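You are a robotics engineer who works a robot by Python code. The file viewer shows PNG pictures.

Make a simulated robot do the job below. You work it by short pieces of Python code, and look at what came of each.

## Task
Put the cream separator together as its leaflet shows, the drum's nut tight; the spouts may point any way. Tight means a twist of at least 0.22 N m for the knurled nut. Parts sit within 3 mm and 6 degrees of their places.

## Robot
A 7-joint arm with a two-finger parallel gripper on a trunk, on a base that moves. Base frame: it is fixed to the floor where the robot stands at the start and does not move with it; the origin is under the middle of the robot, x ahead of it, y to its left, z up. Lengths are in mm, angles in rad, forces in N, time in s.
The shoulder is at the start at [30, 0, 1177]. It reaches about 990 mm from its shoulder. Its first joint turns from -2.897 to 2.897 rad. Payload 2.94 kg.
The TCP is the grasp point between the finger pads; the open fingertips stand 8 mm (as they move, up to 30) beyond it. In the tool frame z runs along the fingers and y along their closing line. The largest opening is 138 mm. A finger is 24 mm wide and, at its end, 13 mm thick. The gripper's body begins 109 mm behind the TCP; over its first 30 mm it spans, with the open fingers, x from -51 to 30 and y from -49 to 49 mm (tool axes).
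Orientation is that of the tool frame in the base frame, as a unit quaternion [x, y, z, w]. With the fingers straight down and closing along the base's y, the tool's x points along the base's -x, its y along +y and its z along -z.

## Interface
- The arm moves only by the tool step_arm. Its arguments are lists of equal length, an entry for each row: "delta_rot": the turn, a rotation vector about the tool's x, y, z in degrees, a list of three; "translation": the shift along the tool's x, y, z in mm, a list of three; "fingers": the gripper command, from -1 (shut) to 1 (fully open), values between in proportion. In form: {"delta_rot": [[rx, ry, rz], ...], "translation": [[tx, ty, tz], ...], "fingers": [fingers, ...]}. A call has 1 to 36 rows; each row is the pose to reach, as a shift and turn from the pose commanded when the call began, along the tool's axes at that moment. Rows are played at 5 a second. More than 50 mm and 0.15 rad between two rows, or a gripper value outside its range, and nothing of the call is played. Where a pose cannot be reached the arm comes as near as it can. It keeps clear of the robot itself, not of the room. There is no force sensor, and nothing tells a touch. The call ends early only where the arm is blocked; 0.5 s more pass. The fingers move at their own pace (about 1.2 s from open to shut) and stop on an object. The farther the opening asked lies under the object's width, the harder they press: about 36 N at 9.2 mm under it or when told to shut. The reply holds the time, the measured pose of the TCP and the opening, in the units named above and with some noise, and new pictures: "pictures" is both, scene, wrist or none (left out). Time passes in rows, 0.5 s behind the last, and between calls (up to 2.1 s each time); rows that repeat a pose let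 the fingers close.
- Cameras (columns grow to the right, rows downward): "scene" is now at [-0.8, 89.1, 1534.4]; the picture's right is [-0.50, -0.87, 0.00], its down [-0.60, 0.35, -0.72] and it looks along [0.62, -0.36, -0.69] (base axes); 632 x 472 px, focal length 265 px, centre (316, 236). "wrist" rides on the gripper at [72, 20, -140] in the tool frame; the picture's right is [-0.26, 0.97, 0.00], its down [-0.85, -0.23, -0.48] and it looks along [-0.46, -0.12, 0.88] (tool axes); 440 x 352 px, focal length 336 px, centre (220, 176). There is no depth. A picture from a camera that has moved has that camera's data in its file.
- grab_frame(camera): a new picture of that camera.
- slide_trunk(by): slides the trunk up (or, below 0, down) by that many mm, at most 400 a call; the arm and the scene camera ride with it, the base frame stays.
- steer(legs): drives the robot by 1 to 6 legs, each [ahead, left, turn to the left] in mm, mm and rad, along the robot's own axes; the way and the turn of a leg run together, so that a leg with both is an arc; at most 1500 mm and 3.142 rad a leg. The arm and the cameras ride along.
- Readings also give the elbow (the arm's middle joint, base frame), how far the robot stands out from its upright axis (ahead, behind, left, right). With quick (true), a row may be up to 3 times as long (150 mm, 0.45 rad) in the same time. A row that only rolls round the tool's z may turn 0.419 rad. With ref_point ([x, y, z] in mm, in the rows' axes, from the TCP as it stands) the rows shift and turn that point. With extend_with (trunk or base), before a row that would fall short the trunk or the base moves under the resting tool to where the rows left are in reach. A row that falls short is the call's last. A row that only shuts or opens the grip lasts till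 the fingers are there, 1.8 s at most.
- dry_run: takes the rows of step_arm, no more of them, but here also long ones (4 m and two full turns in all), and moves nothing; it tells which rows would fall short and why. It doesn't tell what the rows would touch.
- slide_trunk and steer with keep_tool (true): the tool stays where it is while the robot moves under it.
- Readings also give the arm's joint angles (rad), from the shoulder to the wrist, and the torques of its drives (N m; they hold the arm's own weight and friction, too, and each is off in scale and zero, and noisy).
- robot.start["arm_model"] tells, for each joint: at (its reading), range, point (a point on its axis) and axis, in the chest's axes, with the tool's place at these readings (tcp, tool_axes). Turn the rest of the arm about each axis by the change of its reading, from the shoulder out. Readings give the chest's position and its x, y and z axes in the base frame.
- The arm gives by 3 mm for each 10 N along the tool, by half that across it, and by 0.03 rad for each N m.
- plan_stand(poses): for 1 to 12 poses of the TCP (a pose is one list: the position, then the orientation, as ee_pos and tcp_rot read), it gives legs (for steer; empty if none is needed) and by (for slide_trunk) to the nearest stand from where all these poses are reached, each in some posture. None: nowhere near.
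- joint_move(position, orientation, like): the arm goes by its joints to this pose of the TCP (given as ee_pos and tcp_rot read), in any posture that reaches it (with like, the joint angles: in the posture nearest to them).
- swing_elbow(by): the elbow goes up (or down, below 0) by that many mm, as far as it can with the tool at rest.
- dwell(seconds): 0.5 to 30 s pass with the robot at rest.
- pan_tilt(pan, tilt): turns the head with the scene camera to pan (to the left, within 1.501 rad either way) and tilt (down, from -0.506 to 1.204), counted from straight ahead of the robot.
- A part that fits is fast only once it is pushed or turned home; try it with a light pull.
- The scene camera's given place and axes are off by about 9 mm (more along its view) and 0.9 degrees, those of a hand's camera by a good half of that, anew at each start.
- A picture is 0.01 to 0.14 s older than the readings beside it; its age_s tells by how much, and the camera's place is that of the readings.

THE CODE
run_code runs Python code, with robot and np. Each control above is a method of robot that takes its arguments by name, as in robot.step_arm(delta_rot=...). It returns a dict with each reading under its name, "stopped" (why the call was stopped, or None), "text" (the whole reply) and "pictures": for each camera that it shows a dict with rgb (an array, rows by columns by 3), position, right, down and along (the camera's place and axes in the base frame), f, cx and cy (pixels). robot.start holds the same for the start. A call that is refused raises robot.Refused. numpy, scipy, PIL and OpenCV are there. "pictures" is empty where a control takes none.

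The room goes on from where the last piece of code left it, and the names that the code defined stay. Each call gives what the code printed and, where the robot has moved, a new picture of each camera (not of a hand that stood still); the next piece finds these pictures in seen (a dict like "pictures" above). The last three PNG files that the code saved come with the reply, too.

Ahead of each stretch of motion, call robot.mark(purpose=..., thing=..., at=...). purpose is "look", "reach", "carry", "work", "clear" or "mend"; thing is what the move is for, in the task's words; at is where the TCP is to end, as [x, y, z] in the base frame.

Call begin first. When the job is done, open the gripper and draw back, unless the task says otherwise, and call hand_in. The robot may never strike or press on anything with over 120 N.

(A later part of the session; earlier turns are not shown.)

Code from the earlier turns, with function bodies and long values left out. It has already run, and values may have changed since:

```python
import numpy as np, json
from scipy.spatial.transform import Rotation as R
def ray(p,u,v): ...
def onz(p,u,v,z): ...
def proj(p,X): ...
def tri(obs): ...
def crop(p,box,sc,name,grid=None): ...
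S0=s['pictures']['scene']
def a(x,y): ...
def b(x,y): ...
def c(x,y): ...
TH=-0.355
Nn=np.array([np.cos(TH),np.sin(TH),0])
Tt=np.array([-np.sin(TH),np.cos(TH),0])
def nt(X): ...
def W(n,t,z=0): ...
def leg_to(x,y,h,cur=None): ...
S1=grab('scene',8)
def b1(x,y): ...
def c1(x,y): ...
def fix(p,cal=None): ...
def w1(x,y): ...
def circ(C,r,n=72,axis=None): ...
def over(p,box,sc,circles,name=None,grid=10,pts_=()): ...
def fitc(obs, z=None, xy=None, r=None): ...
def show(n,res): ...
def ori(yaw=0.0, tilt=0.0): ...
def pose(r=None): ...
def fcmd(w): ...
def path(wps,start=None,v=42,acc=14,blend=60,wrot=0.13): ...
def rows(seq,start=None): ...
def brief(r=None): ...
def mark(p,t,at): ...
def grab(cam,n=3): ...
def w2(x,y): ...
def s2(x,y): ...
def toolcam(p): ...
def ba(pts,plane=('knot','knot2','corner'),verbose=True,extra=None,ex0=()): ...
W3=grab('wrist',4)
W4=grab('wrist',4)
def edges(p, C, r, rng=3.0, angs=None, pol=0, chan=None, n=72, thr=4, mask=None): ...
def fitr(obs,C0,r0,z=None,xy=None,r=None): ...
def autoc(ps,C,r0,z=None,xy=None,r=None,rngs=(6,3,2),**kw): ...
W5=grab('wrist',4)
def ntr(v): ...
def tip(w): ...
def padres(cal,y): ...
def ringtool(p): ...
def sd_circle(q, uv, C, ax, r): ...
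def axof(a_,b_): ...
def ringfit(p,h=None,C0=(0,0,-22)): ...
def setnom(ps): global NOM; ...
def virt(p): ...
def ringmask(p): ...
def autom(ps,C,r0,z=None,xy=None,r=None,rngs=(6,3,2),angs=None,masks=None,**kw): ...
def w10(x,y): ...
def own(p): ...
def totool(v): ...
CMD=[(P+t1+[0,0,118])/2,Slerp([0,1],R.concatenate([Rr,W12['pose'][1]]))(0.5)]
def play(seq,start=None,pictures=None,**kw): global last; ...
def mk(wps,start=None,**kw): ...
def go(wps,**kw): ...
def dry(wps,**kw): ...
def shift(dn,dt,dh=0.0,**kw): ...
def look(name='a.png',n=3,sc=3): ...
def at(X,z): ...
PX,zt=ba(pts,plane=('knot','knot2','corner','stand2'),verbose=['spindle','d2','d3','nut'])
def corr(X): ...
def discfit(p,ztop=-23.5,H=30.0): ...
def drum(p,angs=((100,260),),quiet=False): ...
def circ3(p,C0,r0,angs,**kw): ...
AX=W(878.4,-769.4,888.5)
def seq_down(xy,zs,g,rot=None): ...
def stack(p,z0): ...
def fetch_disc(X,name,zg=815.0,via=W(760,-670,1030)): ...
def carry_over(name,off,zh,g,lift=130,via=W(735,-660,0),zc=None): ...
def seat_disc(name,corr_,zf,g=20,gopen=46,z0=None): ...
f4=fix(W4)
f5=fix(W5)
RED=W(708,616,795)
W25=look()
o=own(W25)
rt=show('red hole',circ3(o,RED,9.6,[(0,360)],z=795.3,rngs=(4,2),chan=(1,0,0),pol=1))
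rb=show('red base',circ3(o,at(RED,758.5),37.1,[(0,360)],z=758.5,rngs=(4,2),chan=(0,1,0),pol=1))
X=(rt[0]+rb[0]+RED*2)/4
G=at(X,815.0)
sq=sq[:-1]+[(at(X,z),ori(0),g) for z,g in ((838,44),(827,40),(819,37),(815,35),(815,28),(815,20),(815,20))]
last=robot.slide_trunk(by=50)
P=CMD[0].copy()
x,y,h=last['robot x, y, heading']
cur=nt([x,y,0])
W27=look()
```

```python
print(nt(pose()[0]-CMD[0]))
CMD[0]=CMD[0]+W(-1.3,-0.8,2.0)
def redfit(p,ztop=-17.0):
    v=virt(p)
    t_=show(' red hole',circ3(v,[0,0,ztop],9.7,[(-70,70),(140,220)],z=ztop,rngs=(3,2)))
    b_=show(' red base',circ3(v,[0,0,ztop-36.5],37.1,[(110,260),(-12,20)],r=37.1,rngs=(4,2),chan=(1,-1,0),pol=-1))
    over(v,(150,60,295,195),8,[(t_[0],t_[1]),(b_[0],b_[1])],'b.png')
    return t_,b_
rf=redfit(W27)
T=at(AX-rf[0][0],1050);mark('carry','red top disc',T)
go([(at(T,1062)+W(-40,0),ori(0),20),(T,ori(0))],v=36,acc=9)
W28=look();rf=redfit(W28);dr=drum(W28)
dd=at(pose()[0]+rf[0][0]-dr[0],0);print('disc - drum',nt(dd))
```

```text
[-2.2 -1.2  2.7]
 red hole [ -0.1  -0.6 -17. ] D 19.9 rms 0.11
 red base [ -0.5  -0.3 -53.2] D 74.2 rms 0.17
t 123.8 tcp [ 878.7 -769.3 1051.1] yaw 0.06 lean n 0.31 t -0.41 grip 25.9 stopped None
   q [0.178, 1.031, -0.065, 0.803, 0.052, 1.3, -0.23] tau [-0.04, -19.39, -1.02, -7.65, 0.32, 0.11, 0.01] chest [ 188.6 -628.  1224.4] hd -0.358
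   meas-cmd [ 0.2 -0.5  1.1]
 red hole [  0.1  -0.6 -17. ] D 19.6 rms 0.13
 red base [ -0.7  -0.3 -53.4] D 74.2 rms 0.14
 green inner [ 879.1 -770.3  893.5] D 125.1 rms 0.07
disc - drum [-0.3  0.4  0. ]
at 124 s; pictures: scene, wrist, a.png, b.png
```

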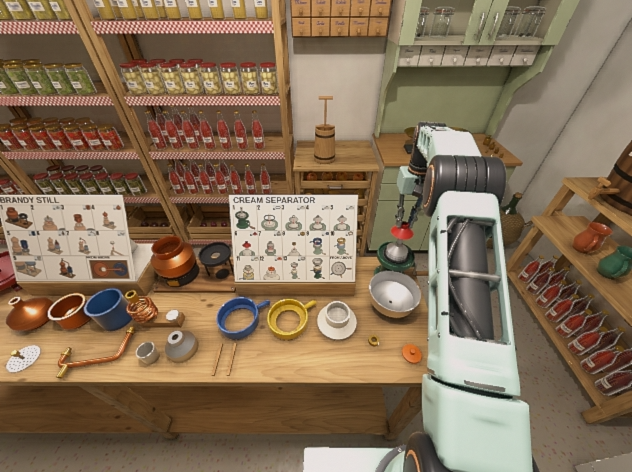

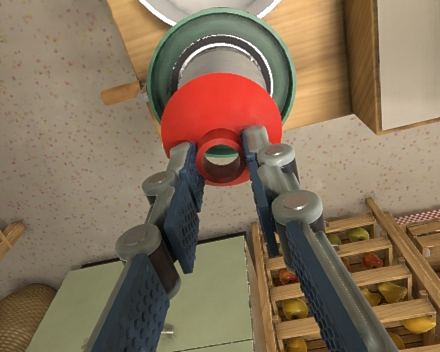

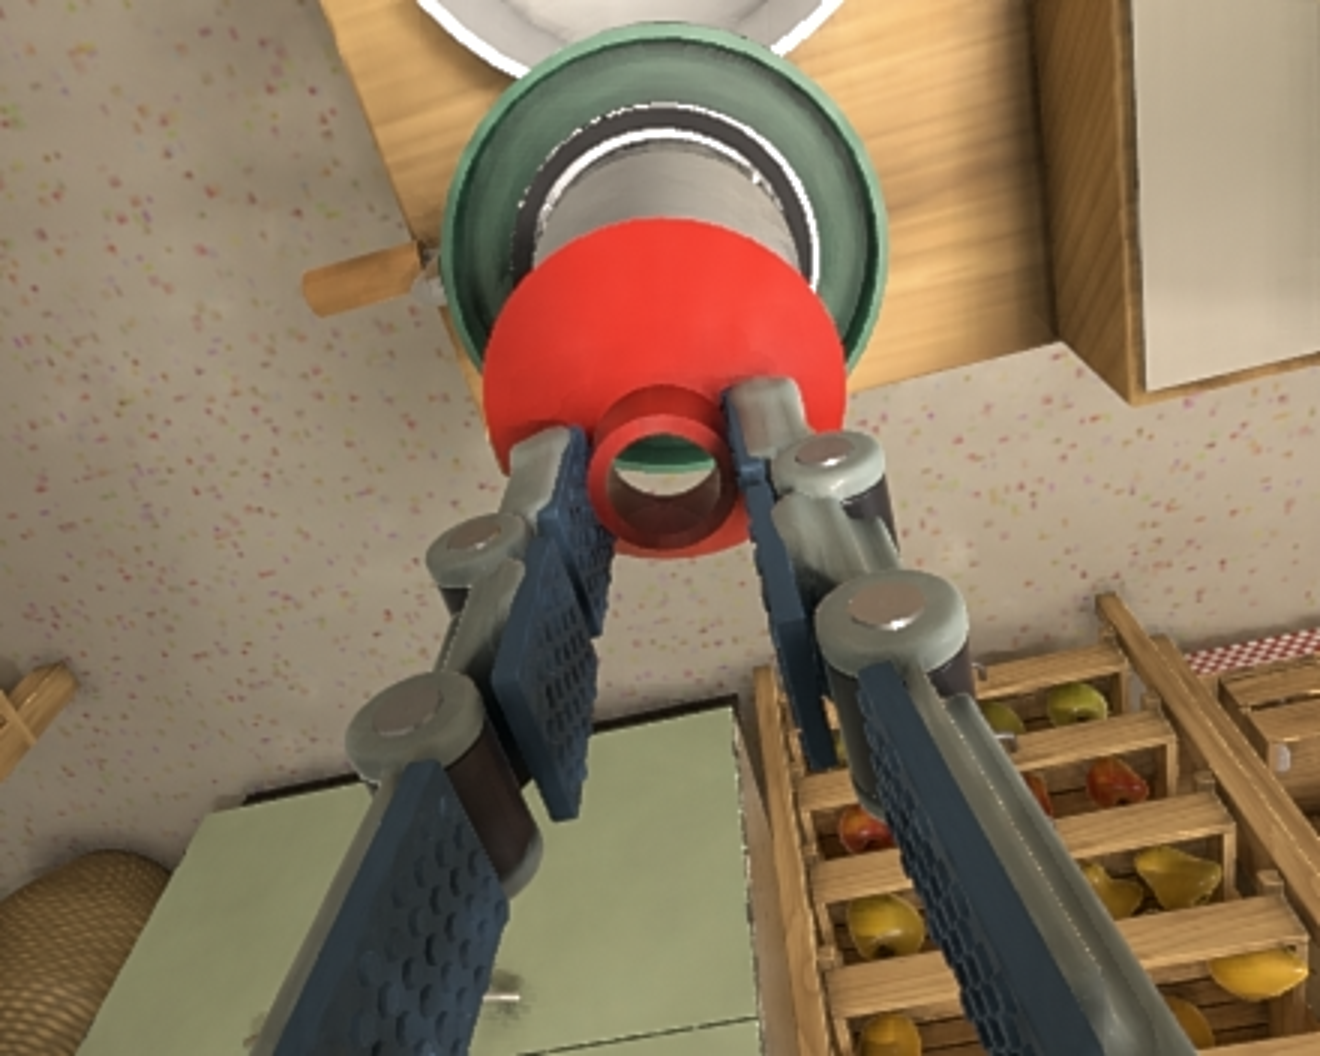

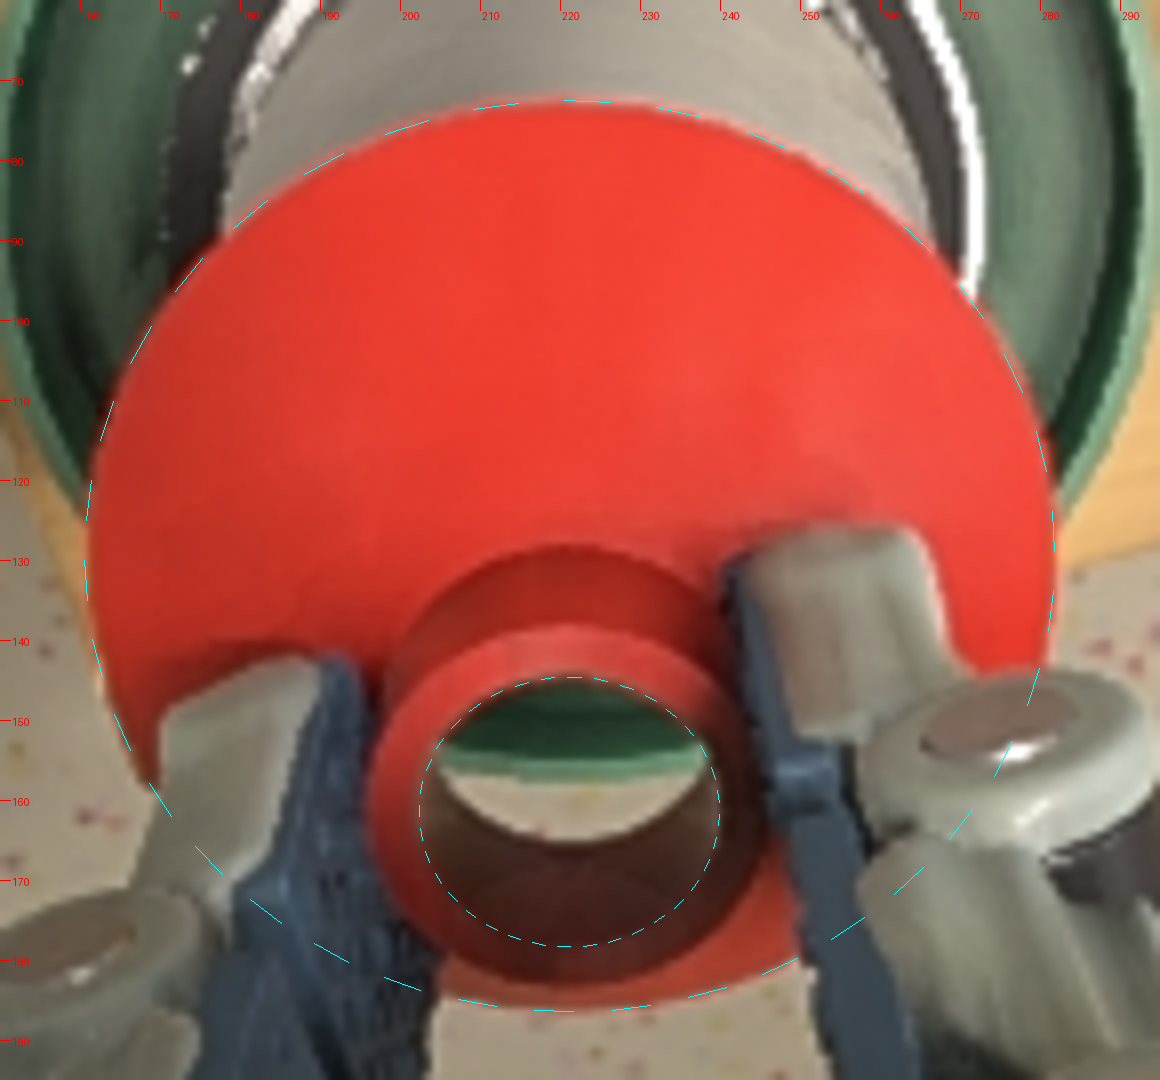

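```python
W29=seat_disc('red top disc',W(0.4,-0.3),975.6)
o=own(W29);g_=drum(W29,((110,250),));xy=g_[0][:2]
t_=show(' rim',circ3(o,at(xy,923),37.1,[(110,260),(20,50),(-50,-20)],r=37.1,rngs=(3,2),chan=(1,-1,0),pol=-1))
# the hood, from the earlier wrist view
crop(W3,(285,45,410,160),9,'b.png',10);
```

```text
t 126.1 tcp [ 878.3 -769.6  977.6] yaw 0.06 lean n 0.55 t -0.48 grip 25.9 stopped None
   q [0.176, 1.112, -0.063, 0.86, 0.052, 1.162, -0.229] tau [-1.29, -18.64, -0.8, -6.53, 0.78, 0.27, 0.02] chest [ 188.3 -628.2 1224.5] hd -0.36
   meas-cmd [-0.6 -0.5  2. ]
t 127.6 tcp [ 879.1 -768.3  989. ] yaw 0.06 lean n 0.19 t -0.43 grip 46.4 stopped None
   q [0.176, 1.1, -0.063, 0.852, 0.051, 1.187, -0.229] tau [0.56, -19.34, -1.33, -7.78, 0.23, 0.19, 0.01] chest [ 188.7 -628.1 1224.4] hd -0.358
   meas-cmd [0.2 0.8 1.4]
 green inner [ 879.2 -769.5  893.5] D 125.3 rms 0.11
 rim [ 878.8 -769.3  926.3] D 74.2 rms 0.12
at 128 s; pictures: scene, wrist, a.png, b.png
```

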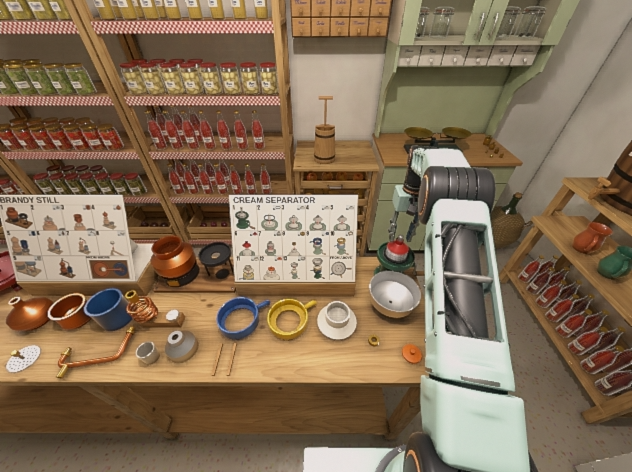

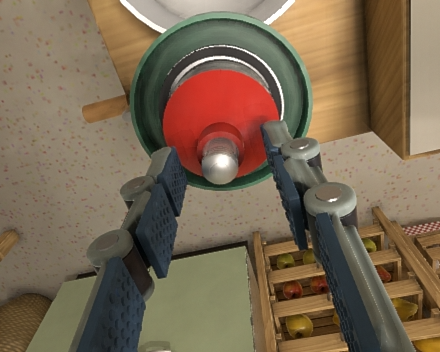

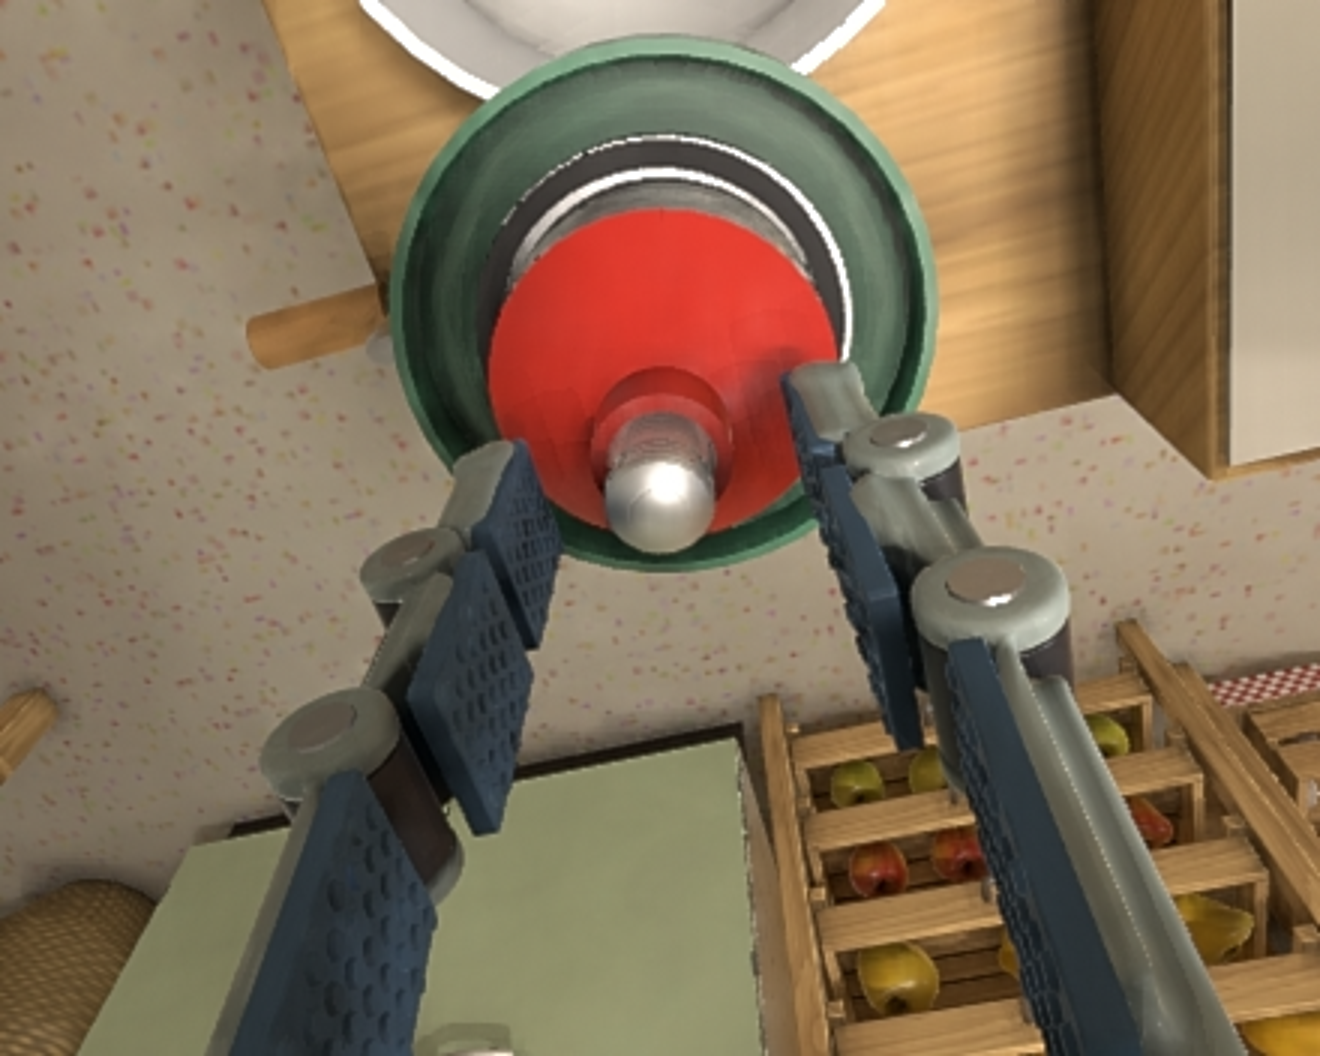

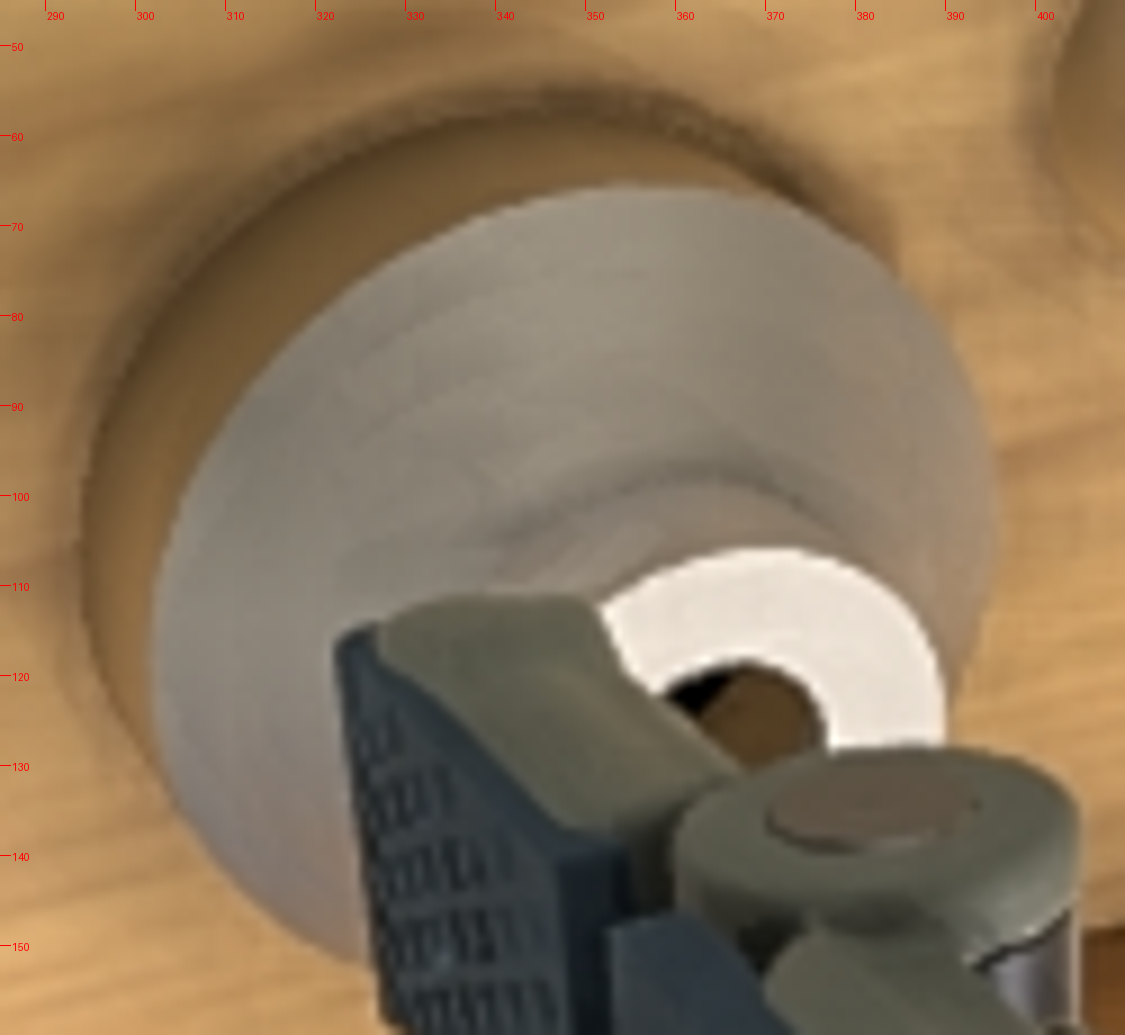

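```python
def h3(x,y): return (285+x/9,45+y/9)
hb=show('hood base',fitc([(W3,[h3(*q) for q in [(80,540),(105,400),(180,275),(330,160),(520,113),(690,140),(100,660)]])],z=758.5))
xy=hb[0][:2]
show('shoulder',fitc([(W3,[h3(*q) for q in [(152,680),(200,455),(380,260),(640,185),(850,245),(985,420),(995,530),(300,935)]])],xy=xy))
show('collar base',fitc([(W3,[h3(*q) for q in [(500,555),(600,495),(700,475),(800,505)]])],xy=xy,r=21))
ht=show('collar top',fitc([(W3,[h3(*q) for q in [(602,605),(690,560),(770,547),(870,580),(935,660),(947,735)]])],xy=xy))
show('hole',fitc([(W3,[h3(*q) for q in [(660,692),(740,660),(800,682),(828,740)]])],xy=xy,z=ht[0][2]))
print(nt(PX['hood']))
HOOD=at(xy,ht[0][2])
P=CMD[0].copy()
wH=[(at(P,1045),ori(0),50),(W(745,-640,1045),ori(0)),(W(600,-230,990),ori(0)),(at(HOOD,930)+W(0,-10),ori(0),62),(at(HOOD,895),ori(0),62)]
dry(wH,v=45,acc=12,blend=60)
```

```text
hood base [586.9 -60.5 758.5] D 87.9 rms 0.35
shoulder [586.9 -60.5 794.9] D 86.4 rms 0.47
collar base [586.9 -60.5 819.1] D 42 rms 0.31
collar top [586.9 -60.5 838. ] D 39.3 rms 0.38
hole [586.9 -60.5 838. ] D 18.4 rms 0.22
[586.8 -61.  835.8]
23 rows
every row is in reach
at 128 s; pictures: scene, wrist
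```

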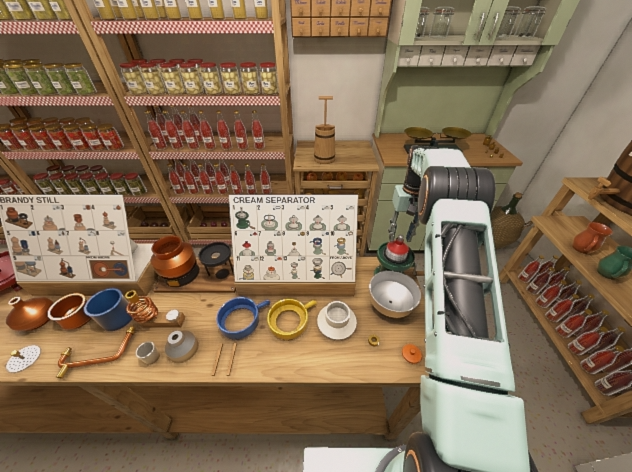

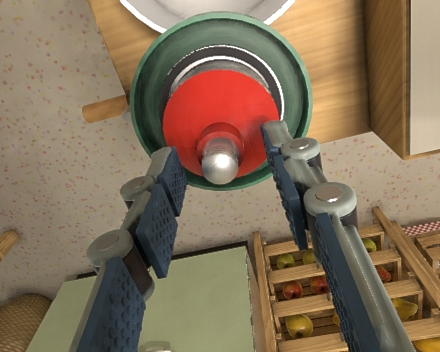

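```python
CMD[0]=CMD[0]+[0,0,1.0]
P=CMD[0].copy();wH[0]=(at(P,1045),ori(0),50)
mark('reach','drum hood',at(HOOD,852))
go(wH,v=45,acc=12,blend=60)
W30=look()
```

```text
t 132.7 tcp [586.4 -60.1 886.8] yaw -0.06 lean n 0.12 t -0.68 grip 62.3 stopped None
   q [-1.005, 1.283, -0.003, 0.78, -0.005, 1.086, 1.004] tau [0.82, -20.33, -0.67, -7.24, 0.34, 0.13, -0.08] chest [ 188.7 -628.1 1224.4] hd -0.358
   meas-cmd [-0.5  0.4 -8.2]
at 133 s; pictures: scene, wrist, a.png
```

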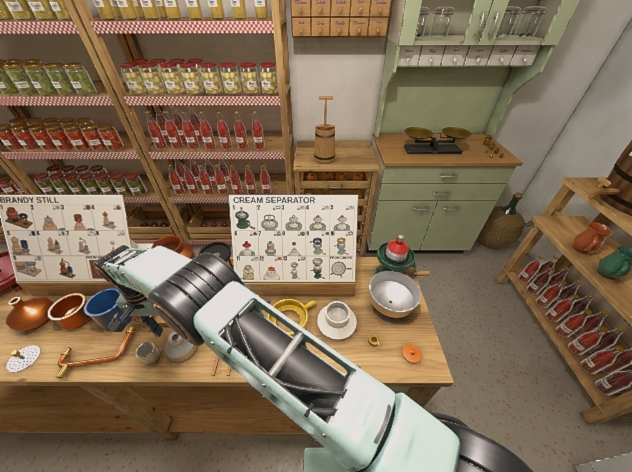

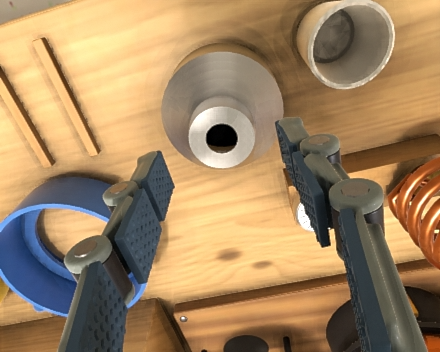

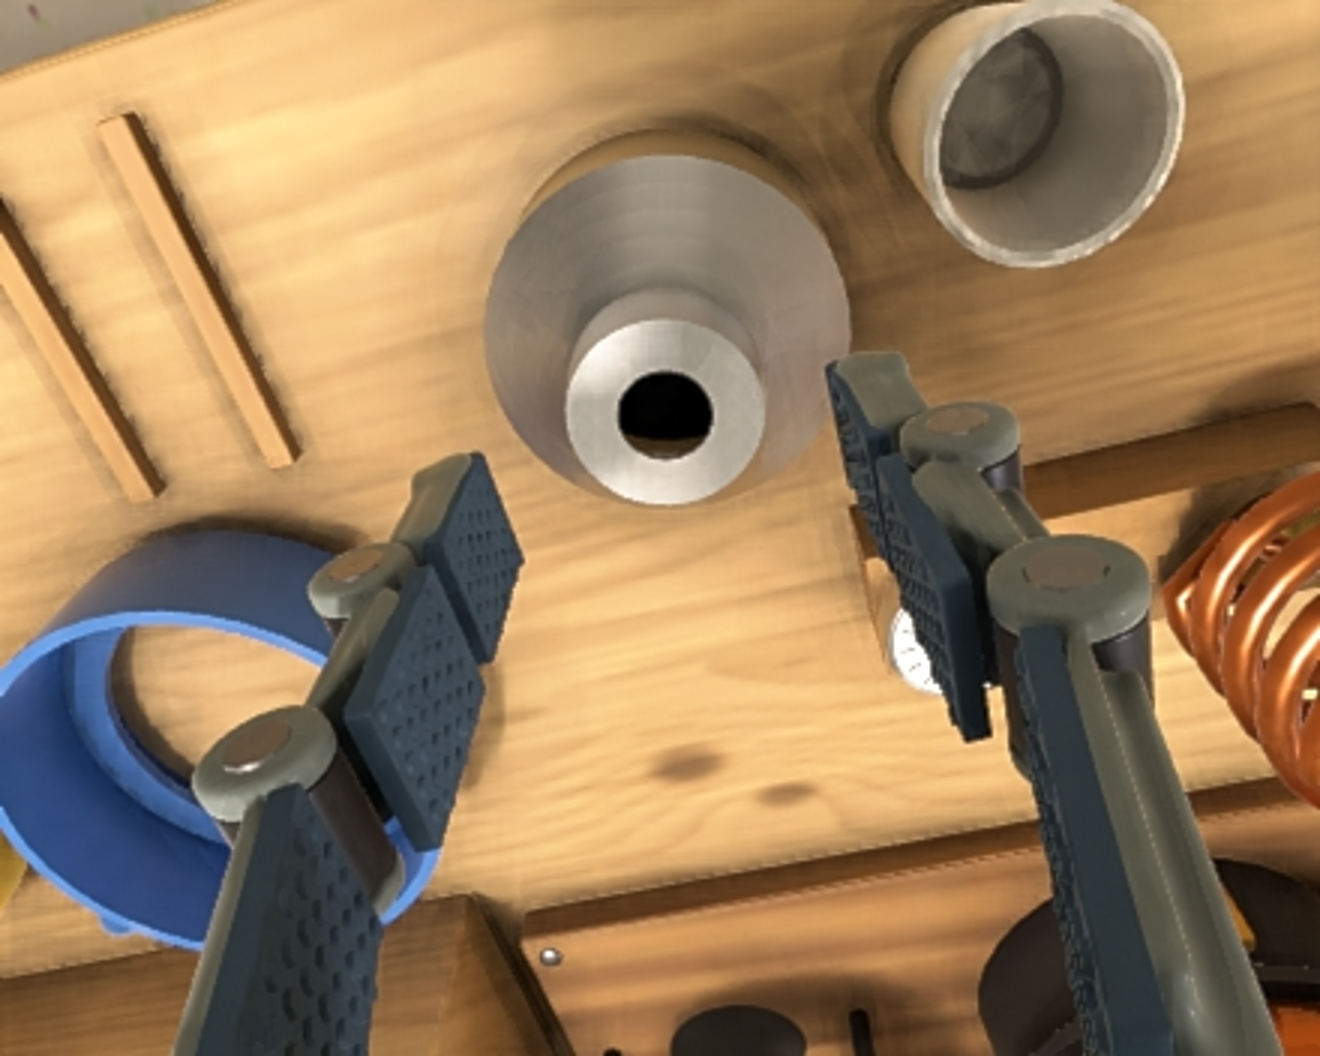

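```python
def leaned(a_,b_,yaw=0): return R.align_vectors([Nn*np.radians(a_)+Tt*np.radians(b_)+[0,0,-1]],[[0,0,-1]])[0]*ori(yaw)
CMD[:]=[pose()[0]+W(0.2,-0.2,0.3),leaned(0.25,-0.56,0.03)]
def learn(k=0.3):
    P,Rr=pose();CMD[0]=CMD[0]+k*(P-CMD[0]);CMD[1]=CMD[1]*R.from_rotvec(k*(CMD[1].inv()*Rr).as_rotvec())
o=own(W30)
ht=show('top',circ3(o,HOOD,19.8,[(0,360)],z=837,rngs=(4,2)))
hh=show('hole',circ3(o,ht[0],9.5,[(0,360)],z=837,pol=1,rngs=(3,2)))
hs=show('shoulder',circ3(o,at(ht[0],795),43.5,[(130,330)],xy=ht[0][:2],rngs=(3,2),chan=(1,0,-1),pol=1))
hb=show('base',fitc([(o,[b(*q) for q in [(660,127),(580,148),(740,145),(540,185)]])],xy=ht[0][:2],r=hs[1]))
show('collar base',fitc([(o,[b(*q) for q in [(665,286),(610,305),(720,305)]])],xy=ht[0][:2],r=ht[1]))
t2=show('top 2 views',autom([W3,W30],ht[0],19.8,rngs=(3,2),angs=[[(100,220)],[(0,360)]]))
over(o,(150,30,295,180),8,[(ht[0],ht[1]),(hh[0],hh[1]),(hs[0],hs[1]),(hb[0],hb[1])],'b.png');
```

```text
top [587.3 -61.1 837. ] D 40.3 rms 0.07
hole [587.3 -61.1 837. ] D 19.2 rms 0.08
shoulder [587.3 -61.1 794.3] D 87.3 rms 0.13
base [587.3 -61.1 746.3] D 87.3 rms 0.95
collar base [587.3 -61.1 814.1] D 40.3 rms 0.24
top 2 views [586.4 -61.3 838.4] D 39.9 rms 0.17
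at 133 s; pictures: b.png
```

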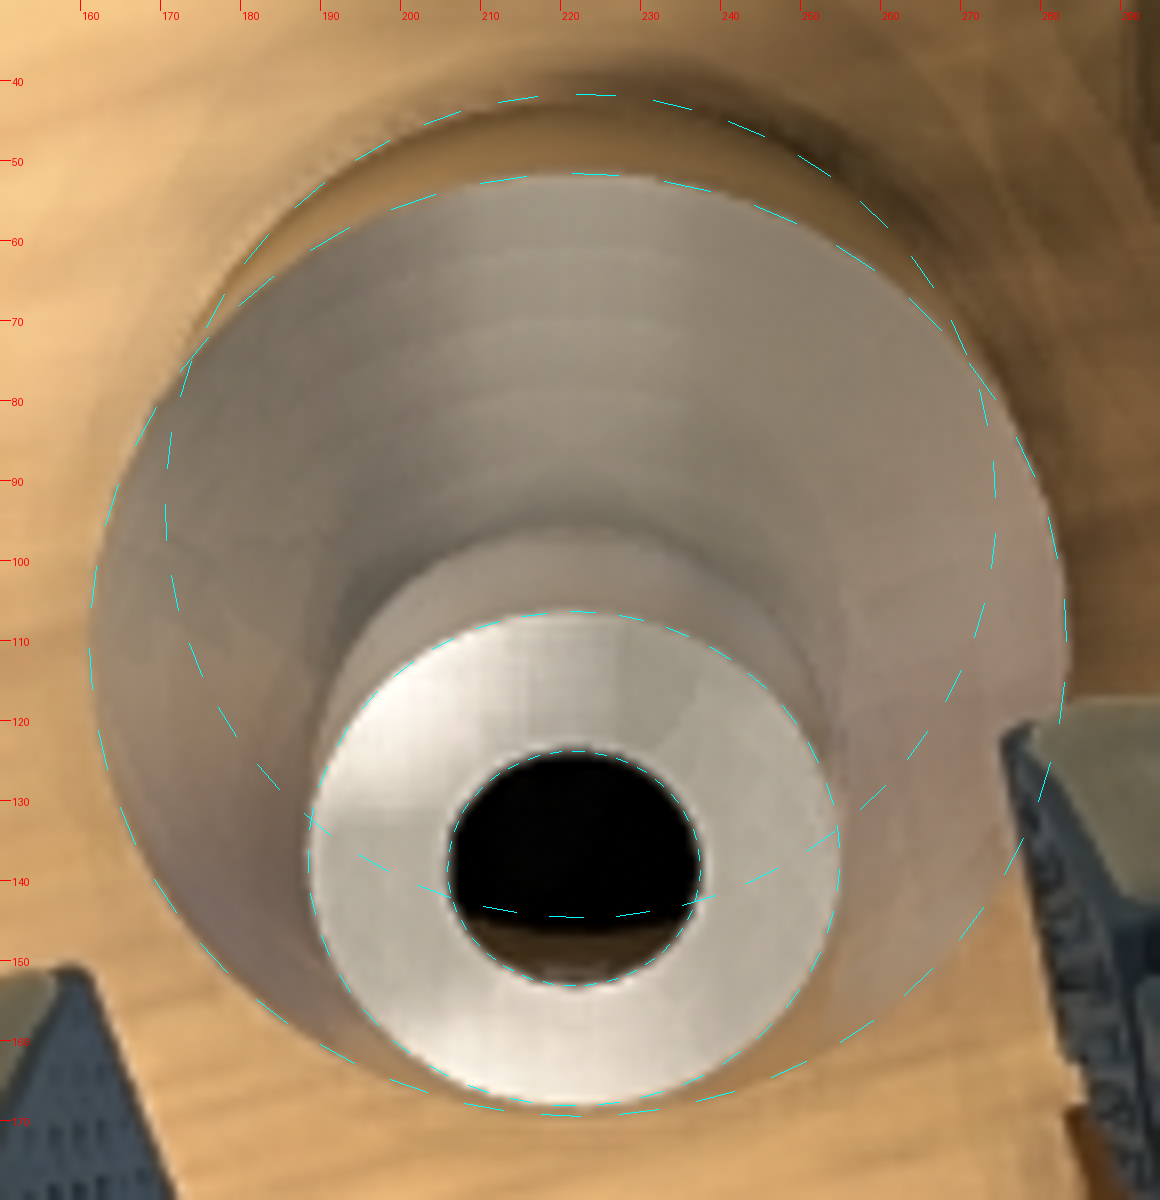

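```python
X=ht[0];G=at(X,852.5)
mark('reach','drum hood',G)
play([(at(X,z),ori(0),g) for z,g in ((881,60),(871,57),(861,53),(855,50),(852.5,48),(852.5,40),(852.5,31),(852.5,31))])
W31=look()
def hoodfit(p,ztop=-15.0):
    v=virt(p)
    t0=circ3(v,[0,0,ztop],20,[(-50,50),(120,250)],r=20,rngs=(5,2))
    t_=show(' top',t0)
    h_=show(' hole',circ3(v,t_[0],9.6,[(0,360)],z=t_[0][2],rngs=(3,2)))
    s_=show(' shoulder',circ3(v,t_[0]-[0,0,43],43.6,[(115,260)],z=t_[0][2]-43,r=43.6,rngs=(4,2)))
    over(v,(135,45,305,215),7,[(t_[0],t_[1]),(h_[0],h_[1]),(s_[0],s_[1])],'b.png');return t_,h_,s_
hf=hoodfit(W31)
```

```text
t 135.3 tcp [585.9 -63.2 852.6] yaw -0.05 lean n 0.13 t -0.09 grip 41.6 stopped None
   q [-1.0, 1.337, -0.002, 0.773, -0.002, 1.033, 0.998] tau [0.09, -20.55, -0.29, -7.52, 0.38, -0.03, -0.03] chest [ 188.6 -628.2 1224.4] hd -0.36
   meas-cmd [-1.4 -2.1  0.1]
 top [ -0.4  -0.3 -15.1] D 40 rms 0.17
 hole [ -0.3  -0.4 -15.1] D 19.2 rms 0.06
 shoulder [ -0.2  -0.2 -58.1] D 87.2 rms 0.07
at 135 s; pictures: scene, wrist, a.png, b.png
```

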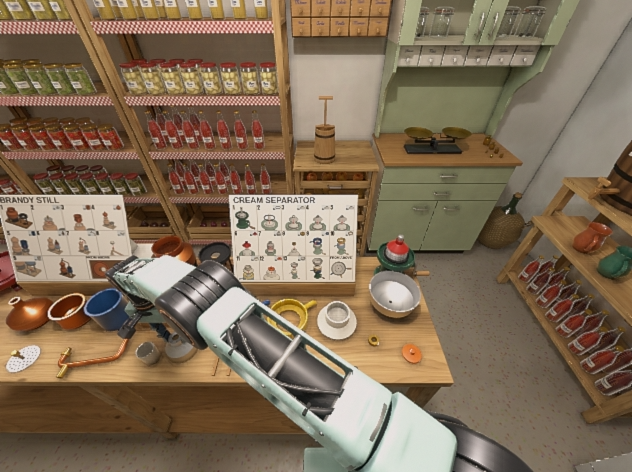

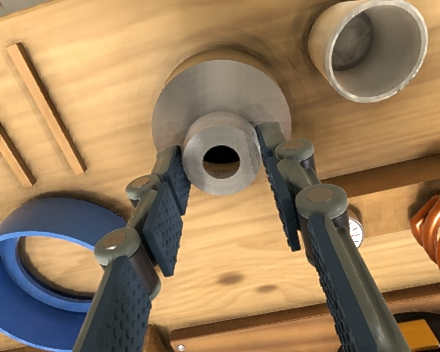

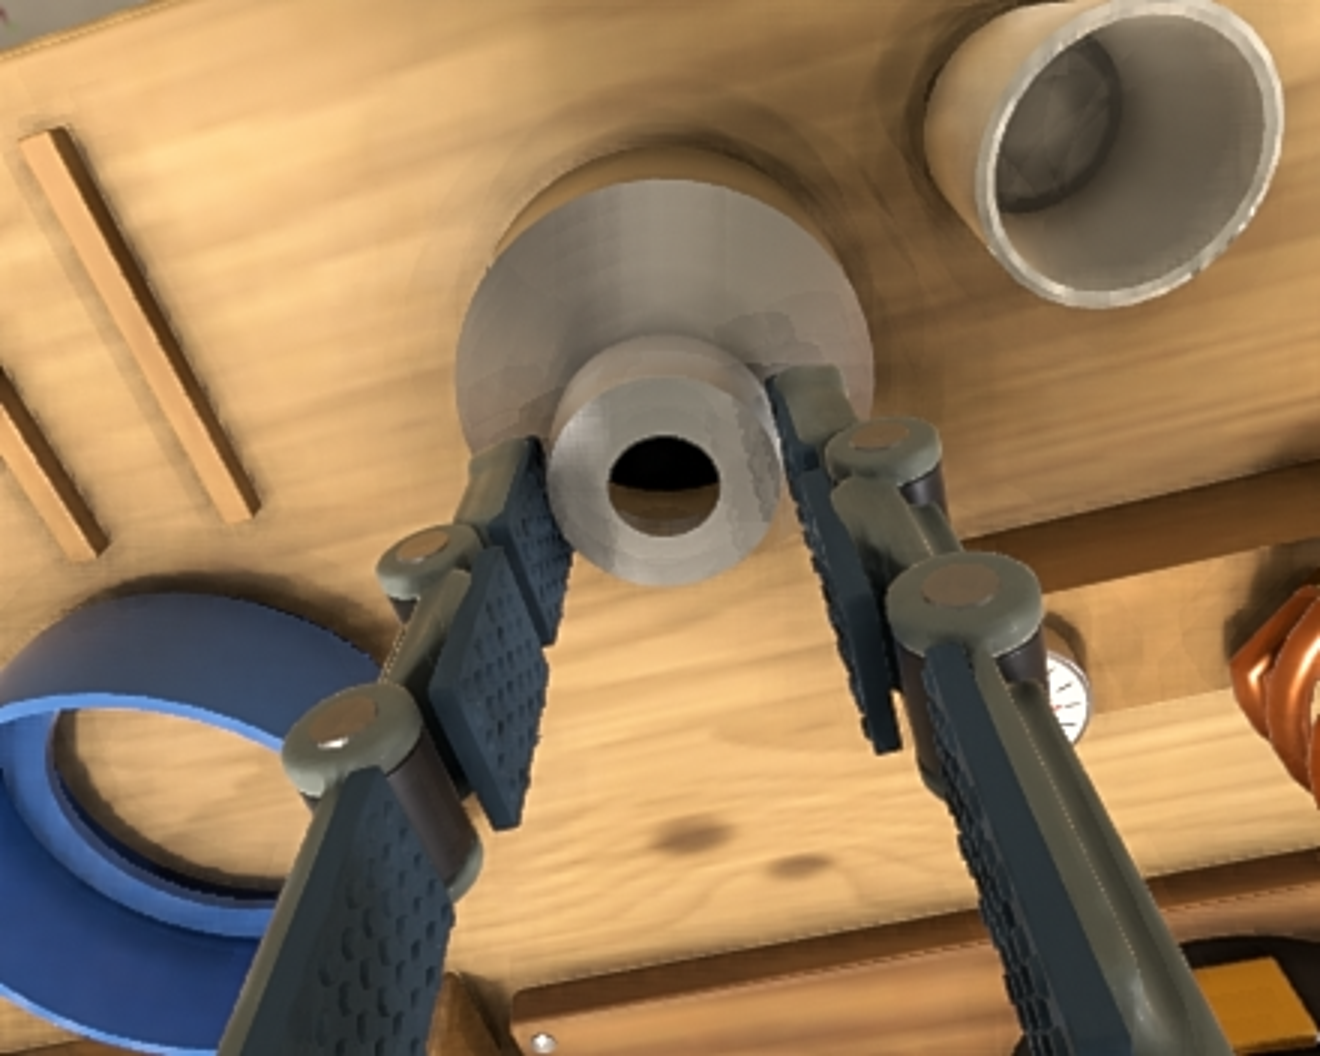

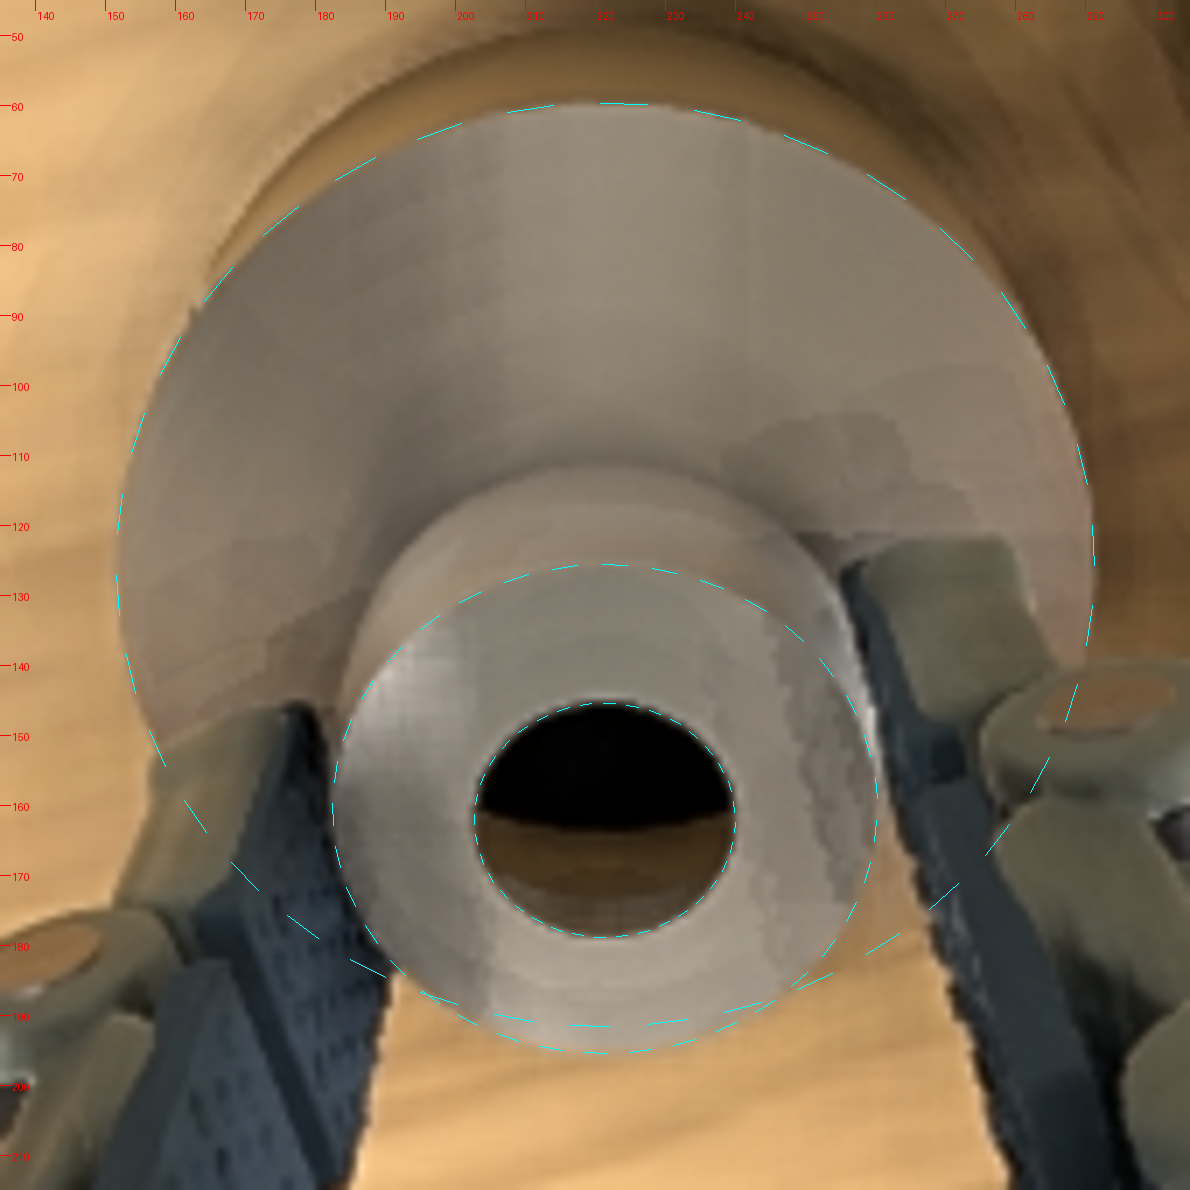

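```python
learn(0.3)
G=CMD[0].copy();T=at(AX-hf[0][0],1088)
mark('carry','drum hood',T)
sq=mk([(G+[0,0,6],ori(0),31)],v=4,acc=2)
sq+=path([(G+W(0,-10,150),ori(0),31),(W(640,-380,1070),ori(0)),(W(760,-680,1098),ori(0)),(at(T,1098)+W(-30,10),ori(0)),(T,ori(0))],start=sq[-1][:2],blend=90,v=44,acc=9)
print(len(sq),robot.dry_run(**rows(sq[:36],tuple(CMD)))['text'])
play(sq);W32=look()
hf=hoodfit(W32);dr=drum(W32,((115,250),))
dd=at(pose()[0]+hf[0][0]-dr[0],0);print('hood - drum',nt(dd))
```

```text
28 every row is in reach
t 141.4 tcp [ 880.7 -770.  1086.7] yaw -0.05 lean n -0.32 t -0.17 grip 41.6 stopped None
   q [0.171, 1.038, -0.105, 0.686, 0.089, 1.426, -0.241] tau [-0.13, -20.33, -1.48, -8.0, 0.18, 0.05, -0.06] chest [ 188.7 -628.1 1224.4] hd -0.358
   meas-cmd [ 1.9 -0.9 -1.3]
 top [ -0.5  -0.3 -14.9] D 40 rms 0.16
 hole [ -0.6  -0.3 -14.9] D 19.4 rms 0.08
 shoulder [ -0.3  -0.3 -57.9] D 87.2 rms 0.25
 green inner [ 879.5 -770.2  893.5] D 124.7 rms 0.06
hood - drum [ 0.6 -0.1  0. ]
at 141 s; pictures: scene, wrist, a.png, b.png
```

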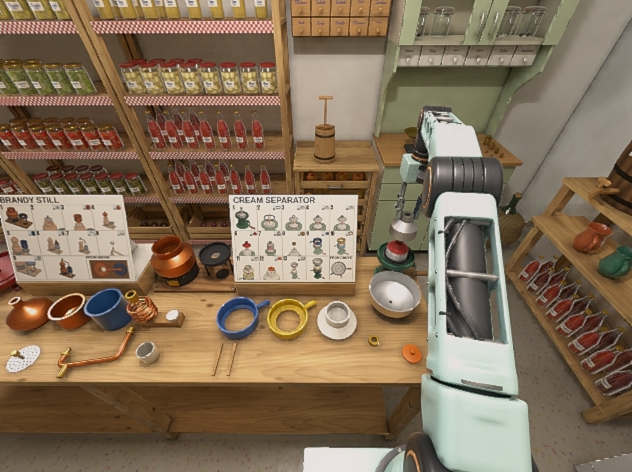

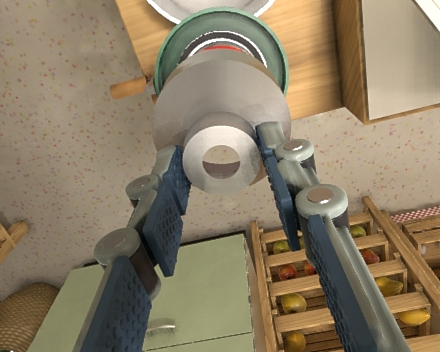

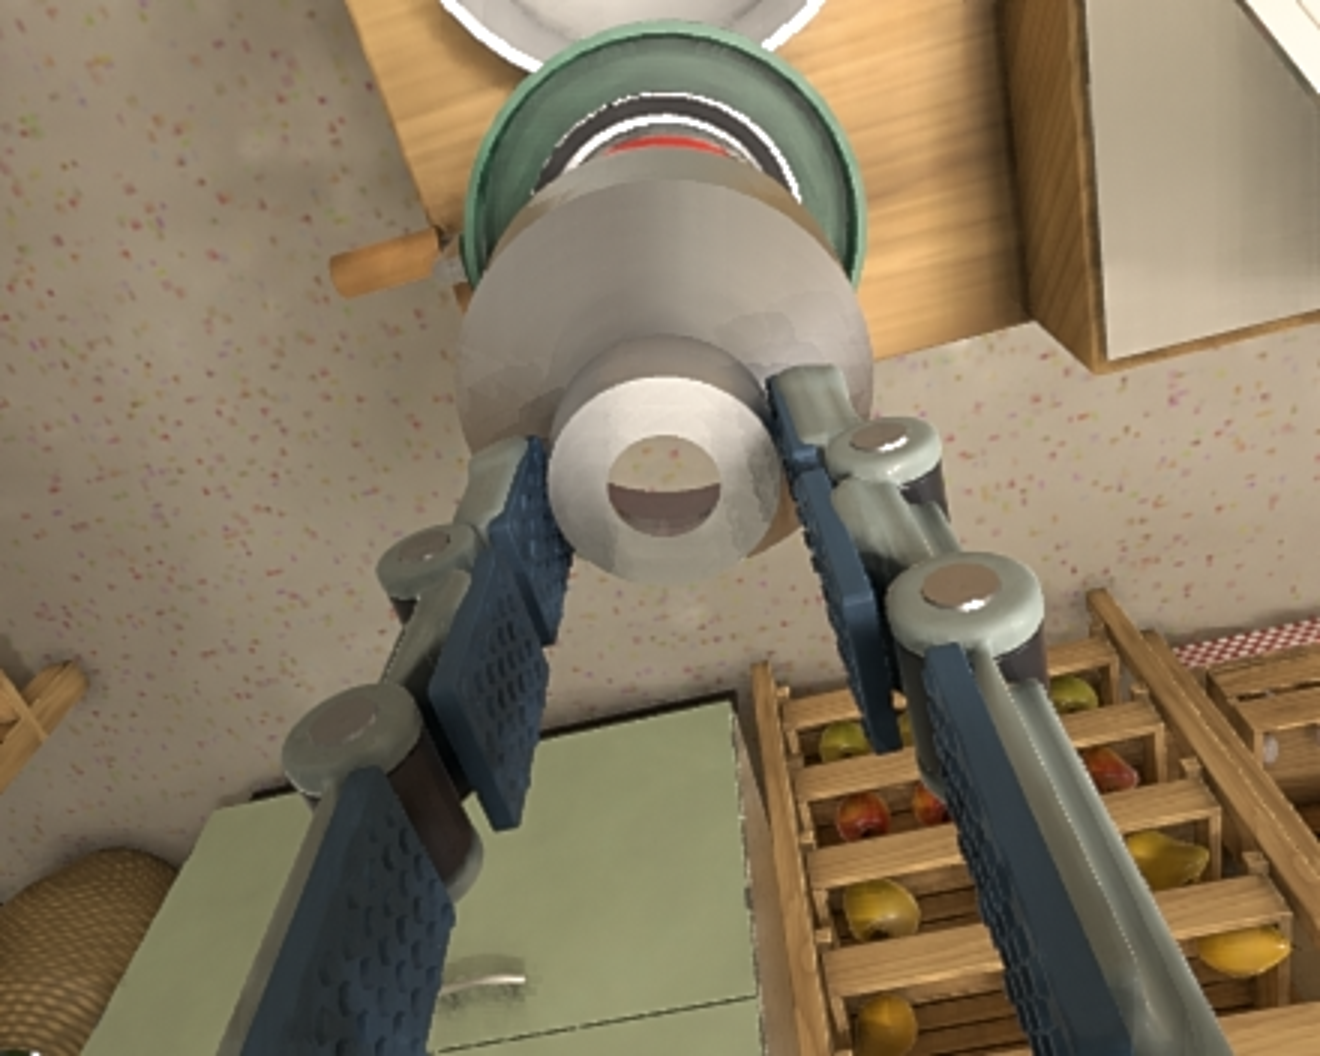

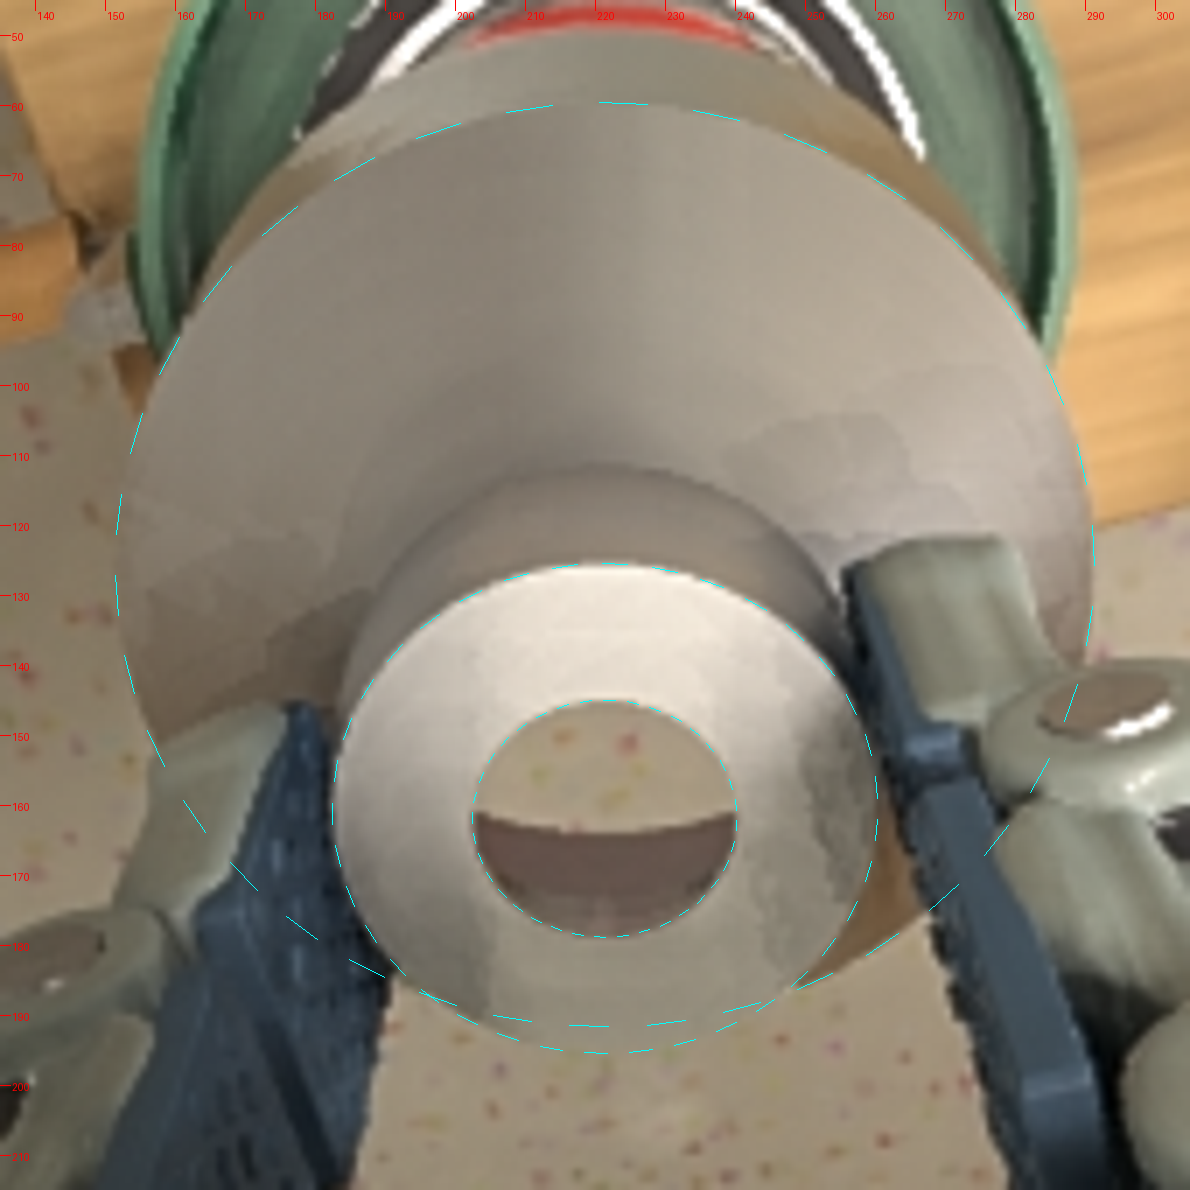

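```python
tg=CMD[0]+W(-0.3,0.0)
mark('carry','drum hood',at(tg,986.5))
play(seq_down(tg,[1081,1068,1053,1039,1027,1018,1010,1003,997,992,988.5,986.5],31))
W33=look();hf=hoodfit(W33);dr=drum(W33,((115,250),))
dd=pose()[0]+hf[0][0]-dr[0];print('hood top - green rim',nt(dd))
```

```text
t 144.1 tcp [ 879.  -768.5  985.8] yaw -0.05 lean n -0.21 t -0.15 grip 41.6 stopped None
   q [0.166, 1.119, -0.098, 0.822, 0.091, 1.21, -0.244] tau [0.4, -20.0, -1.21, -7.33, 0.25, -0.14, 0.02] chest [ 188.5 -628.1 1224.5] hd -0.358
   meas-cmd [ 0.5  0.6 -0.7]
 top [ -0.5  -0.3 -15. ] D 40 rms 0.14
 hole [ -0.5  -0.3 -15. ] D 19.4 rms 0.12
 shoulder [ -0.3  -0.3 -58. ] D 87.2 rms 0.17
 green inner [ 878.7 -769.3  893.5] D 124.9 rms 0.12
hood top - green rim [-0.2  0.5 77.3]
at 144 s; pictures: scene, wrist, a.png, b.png
```

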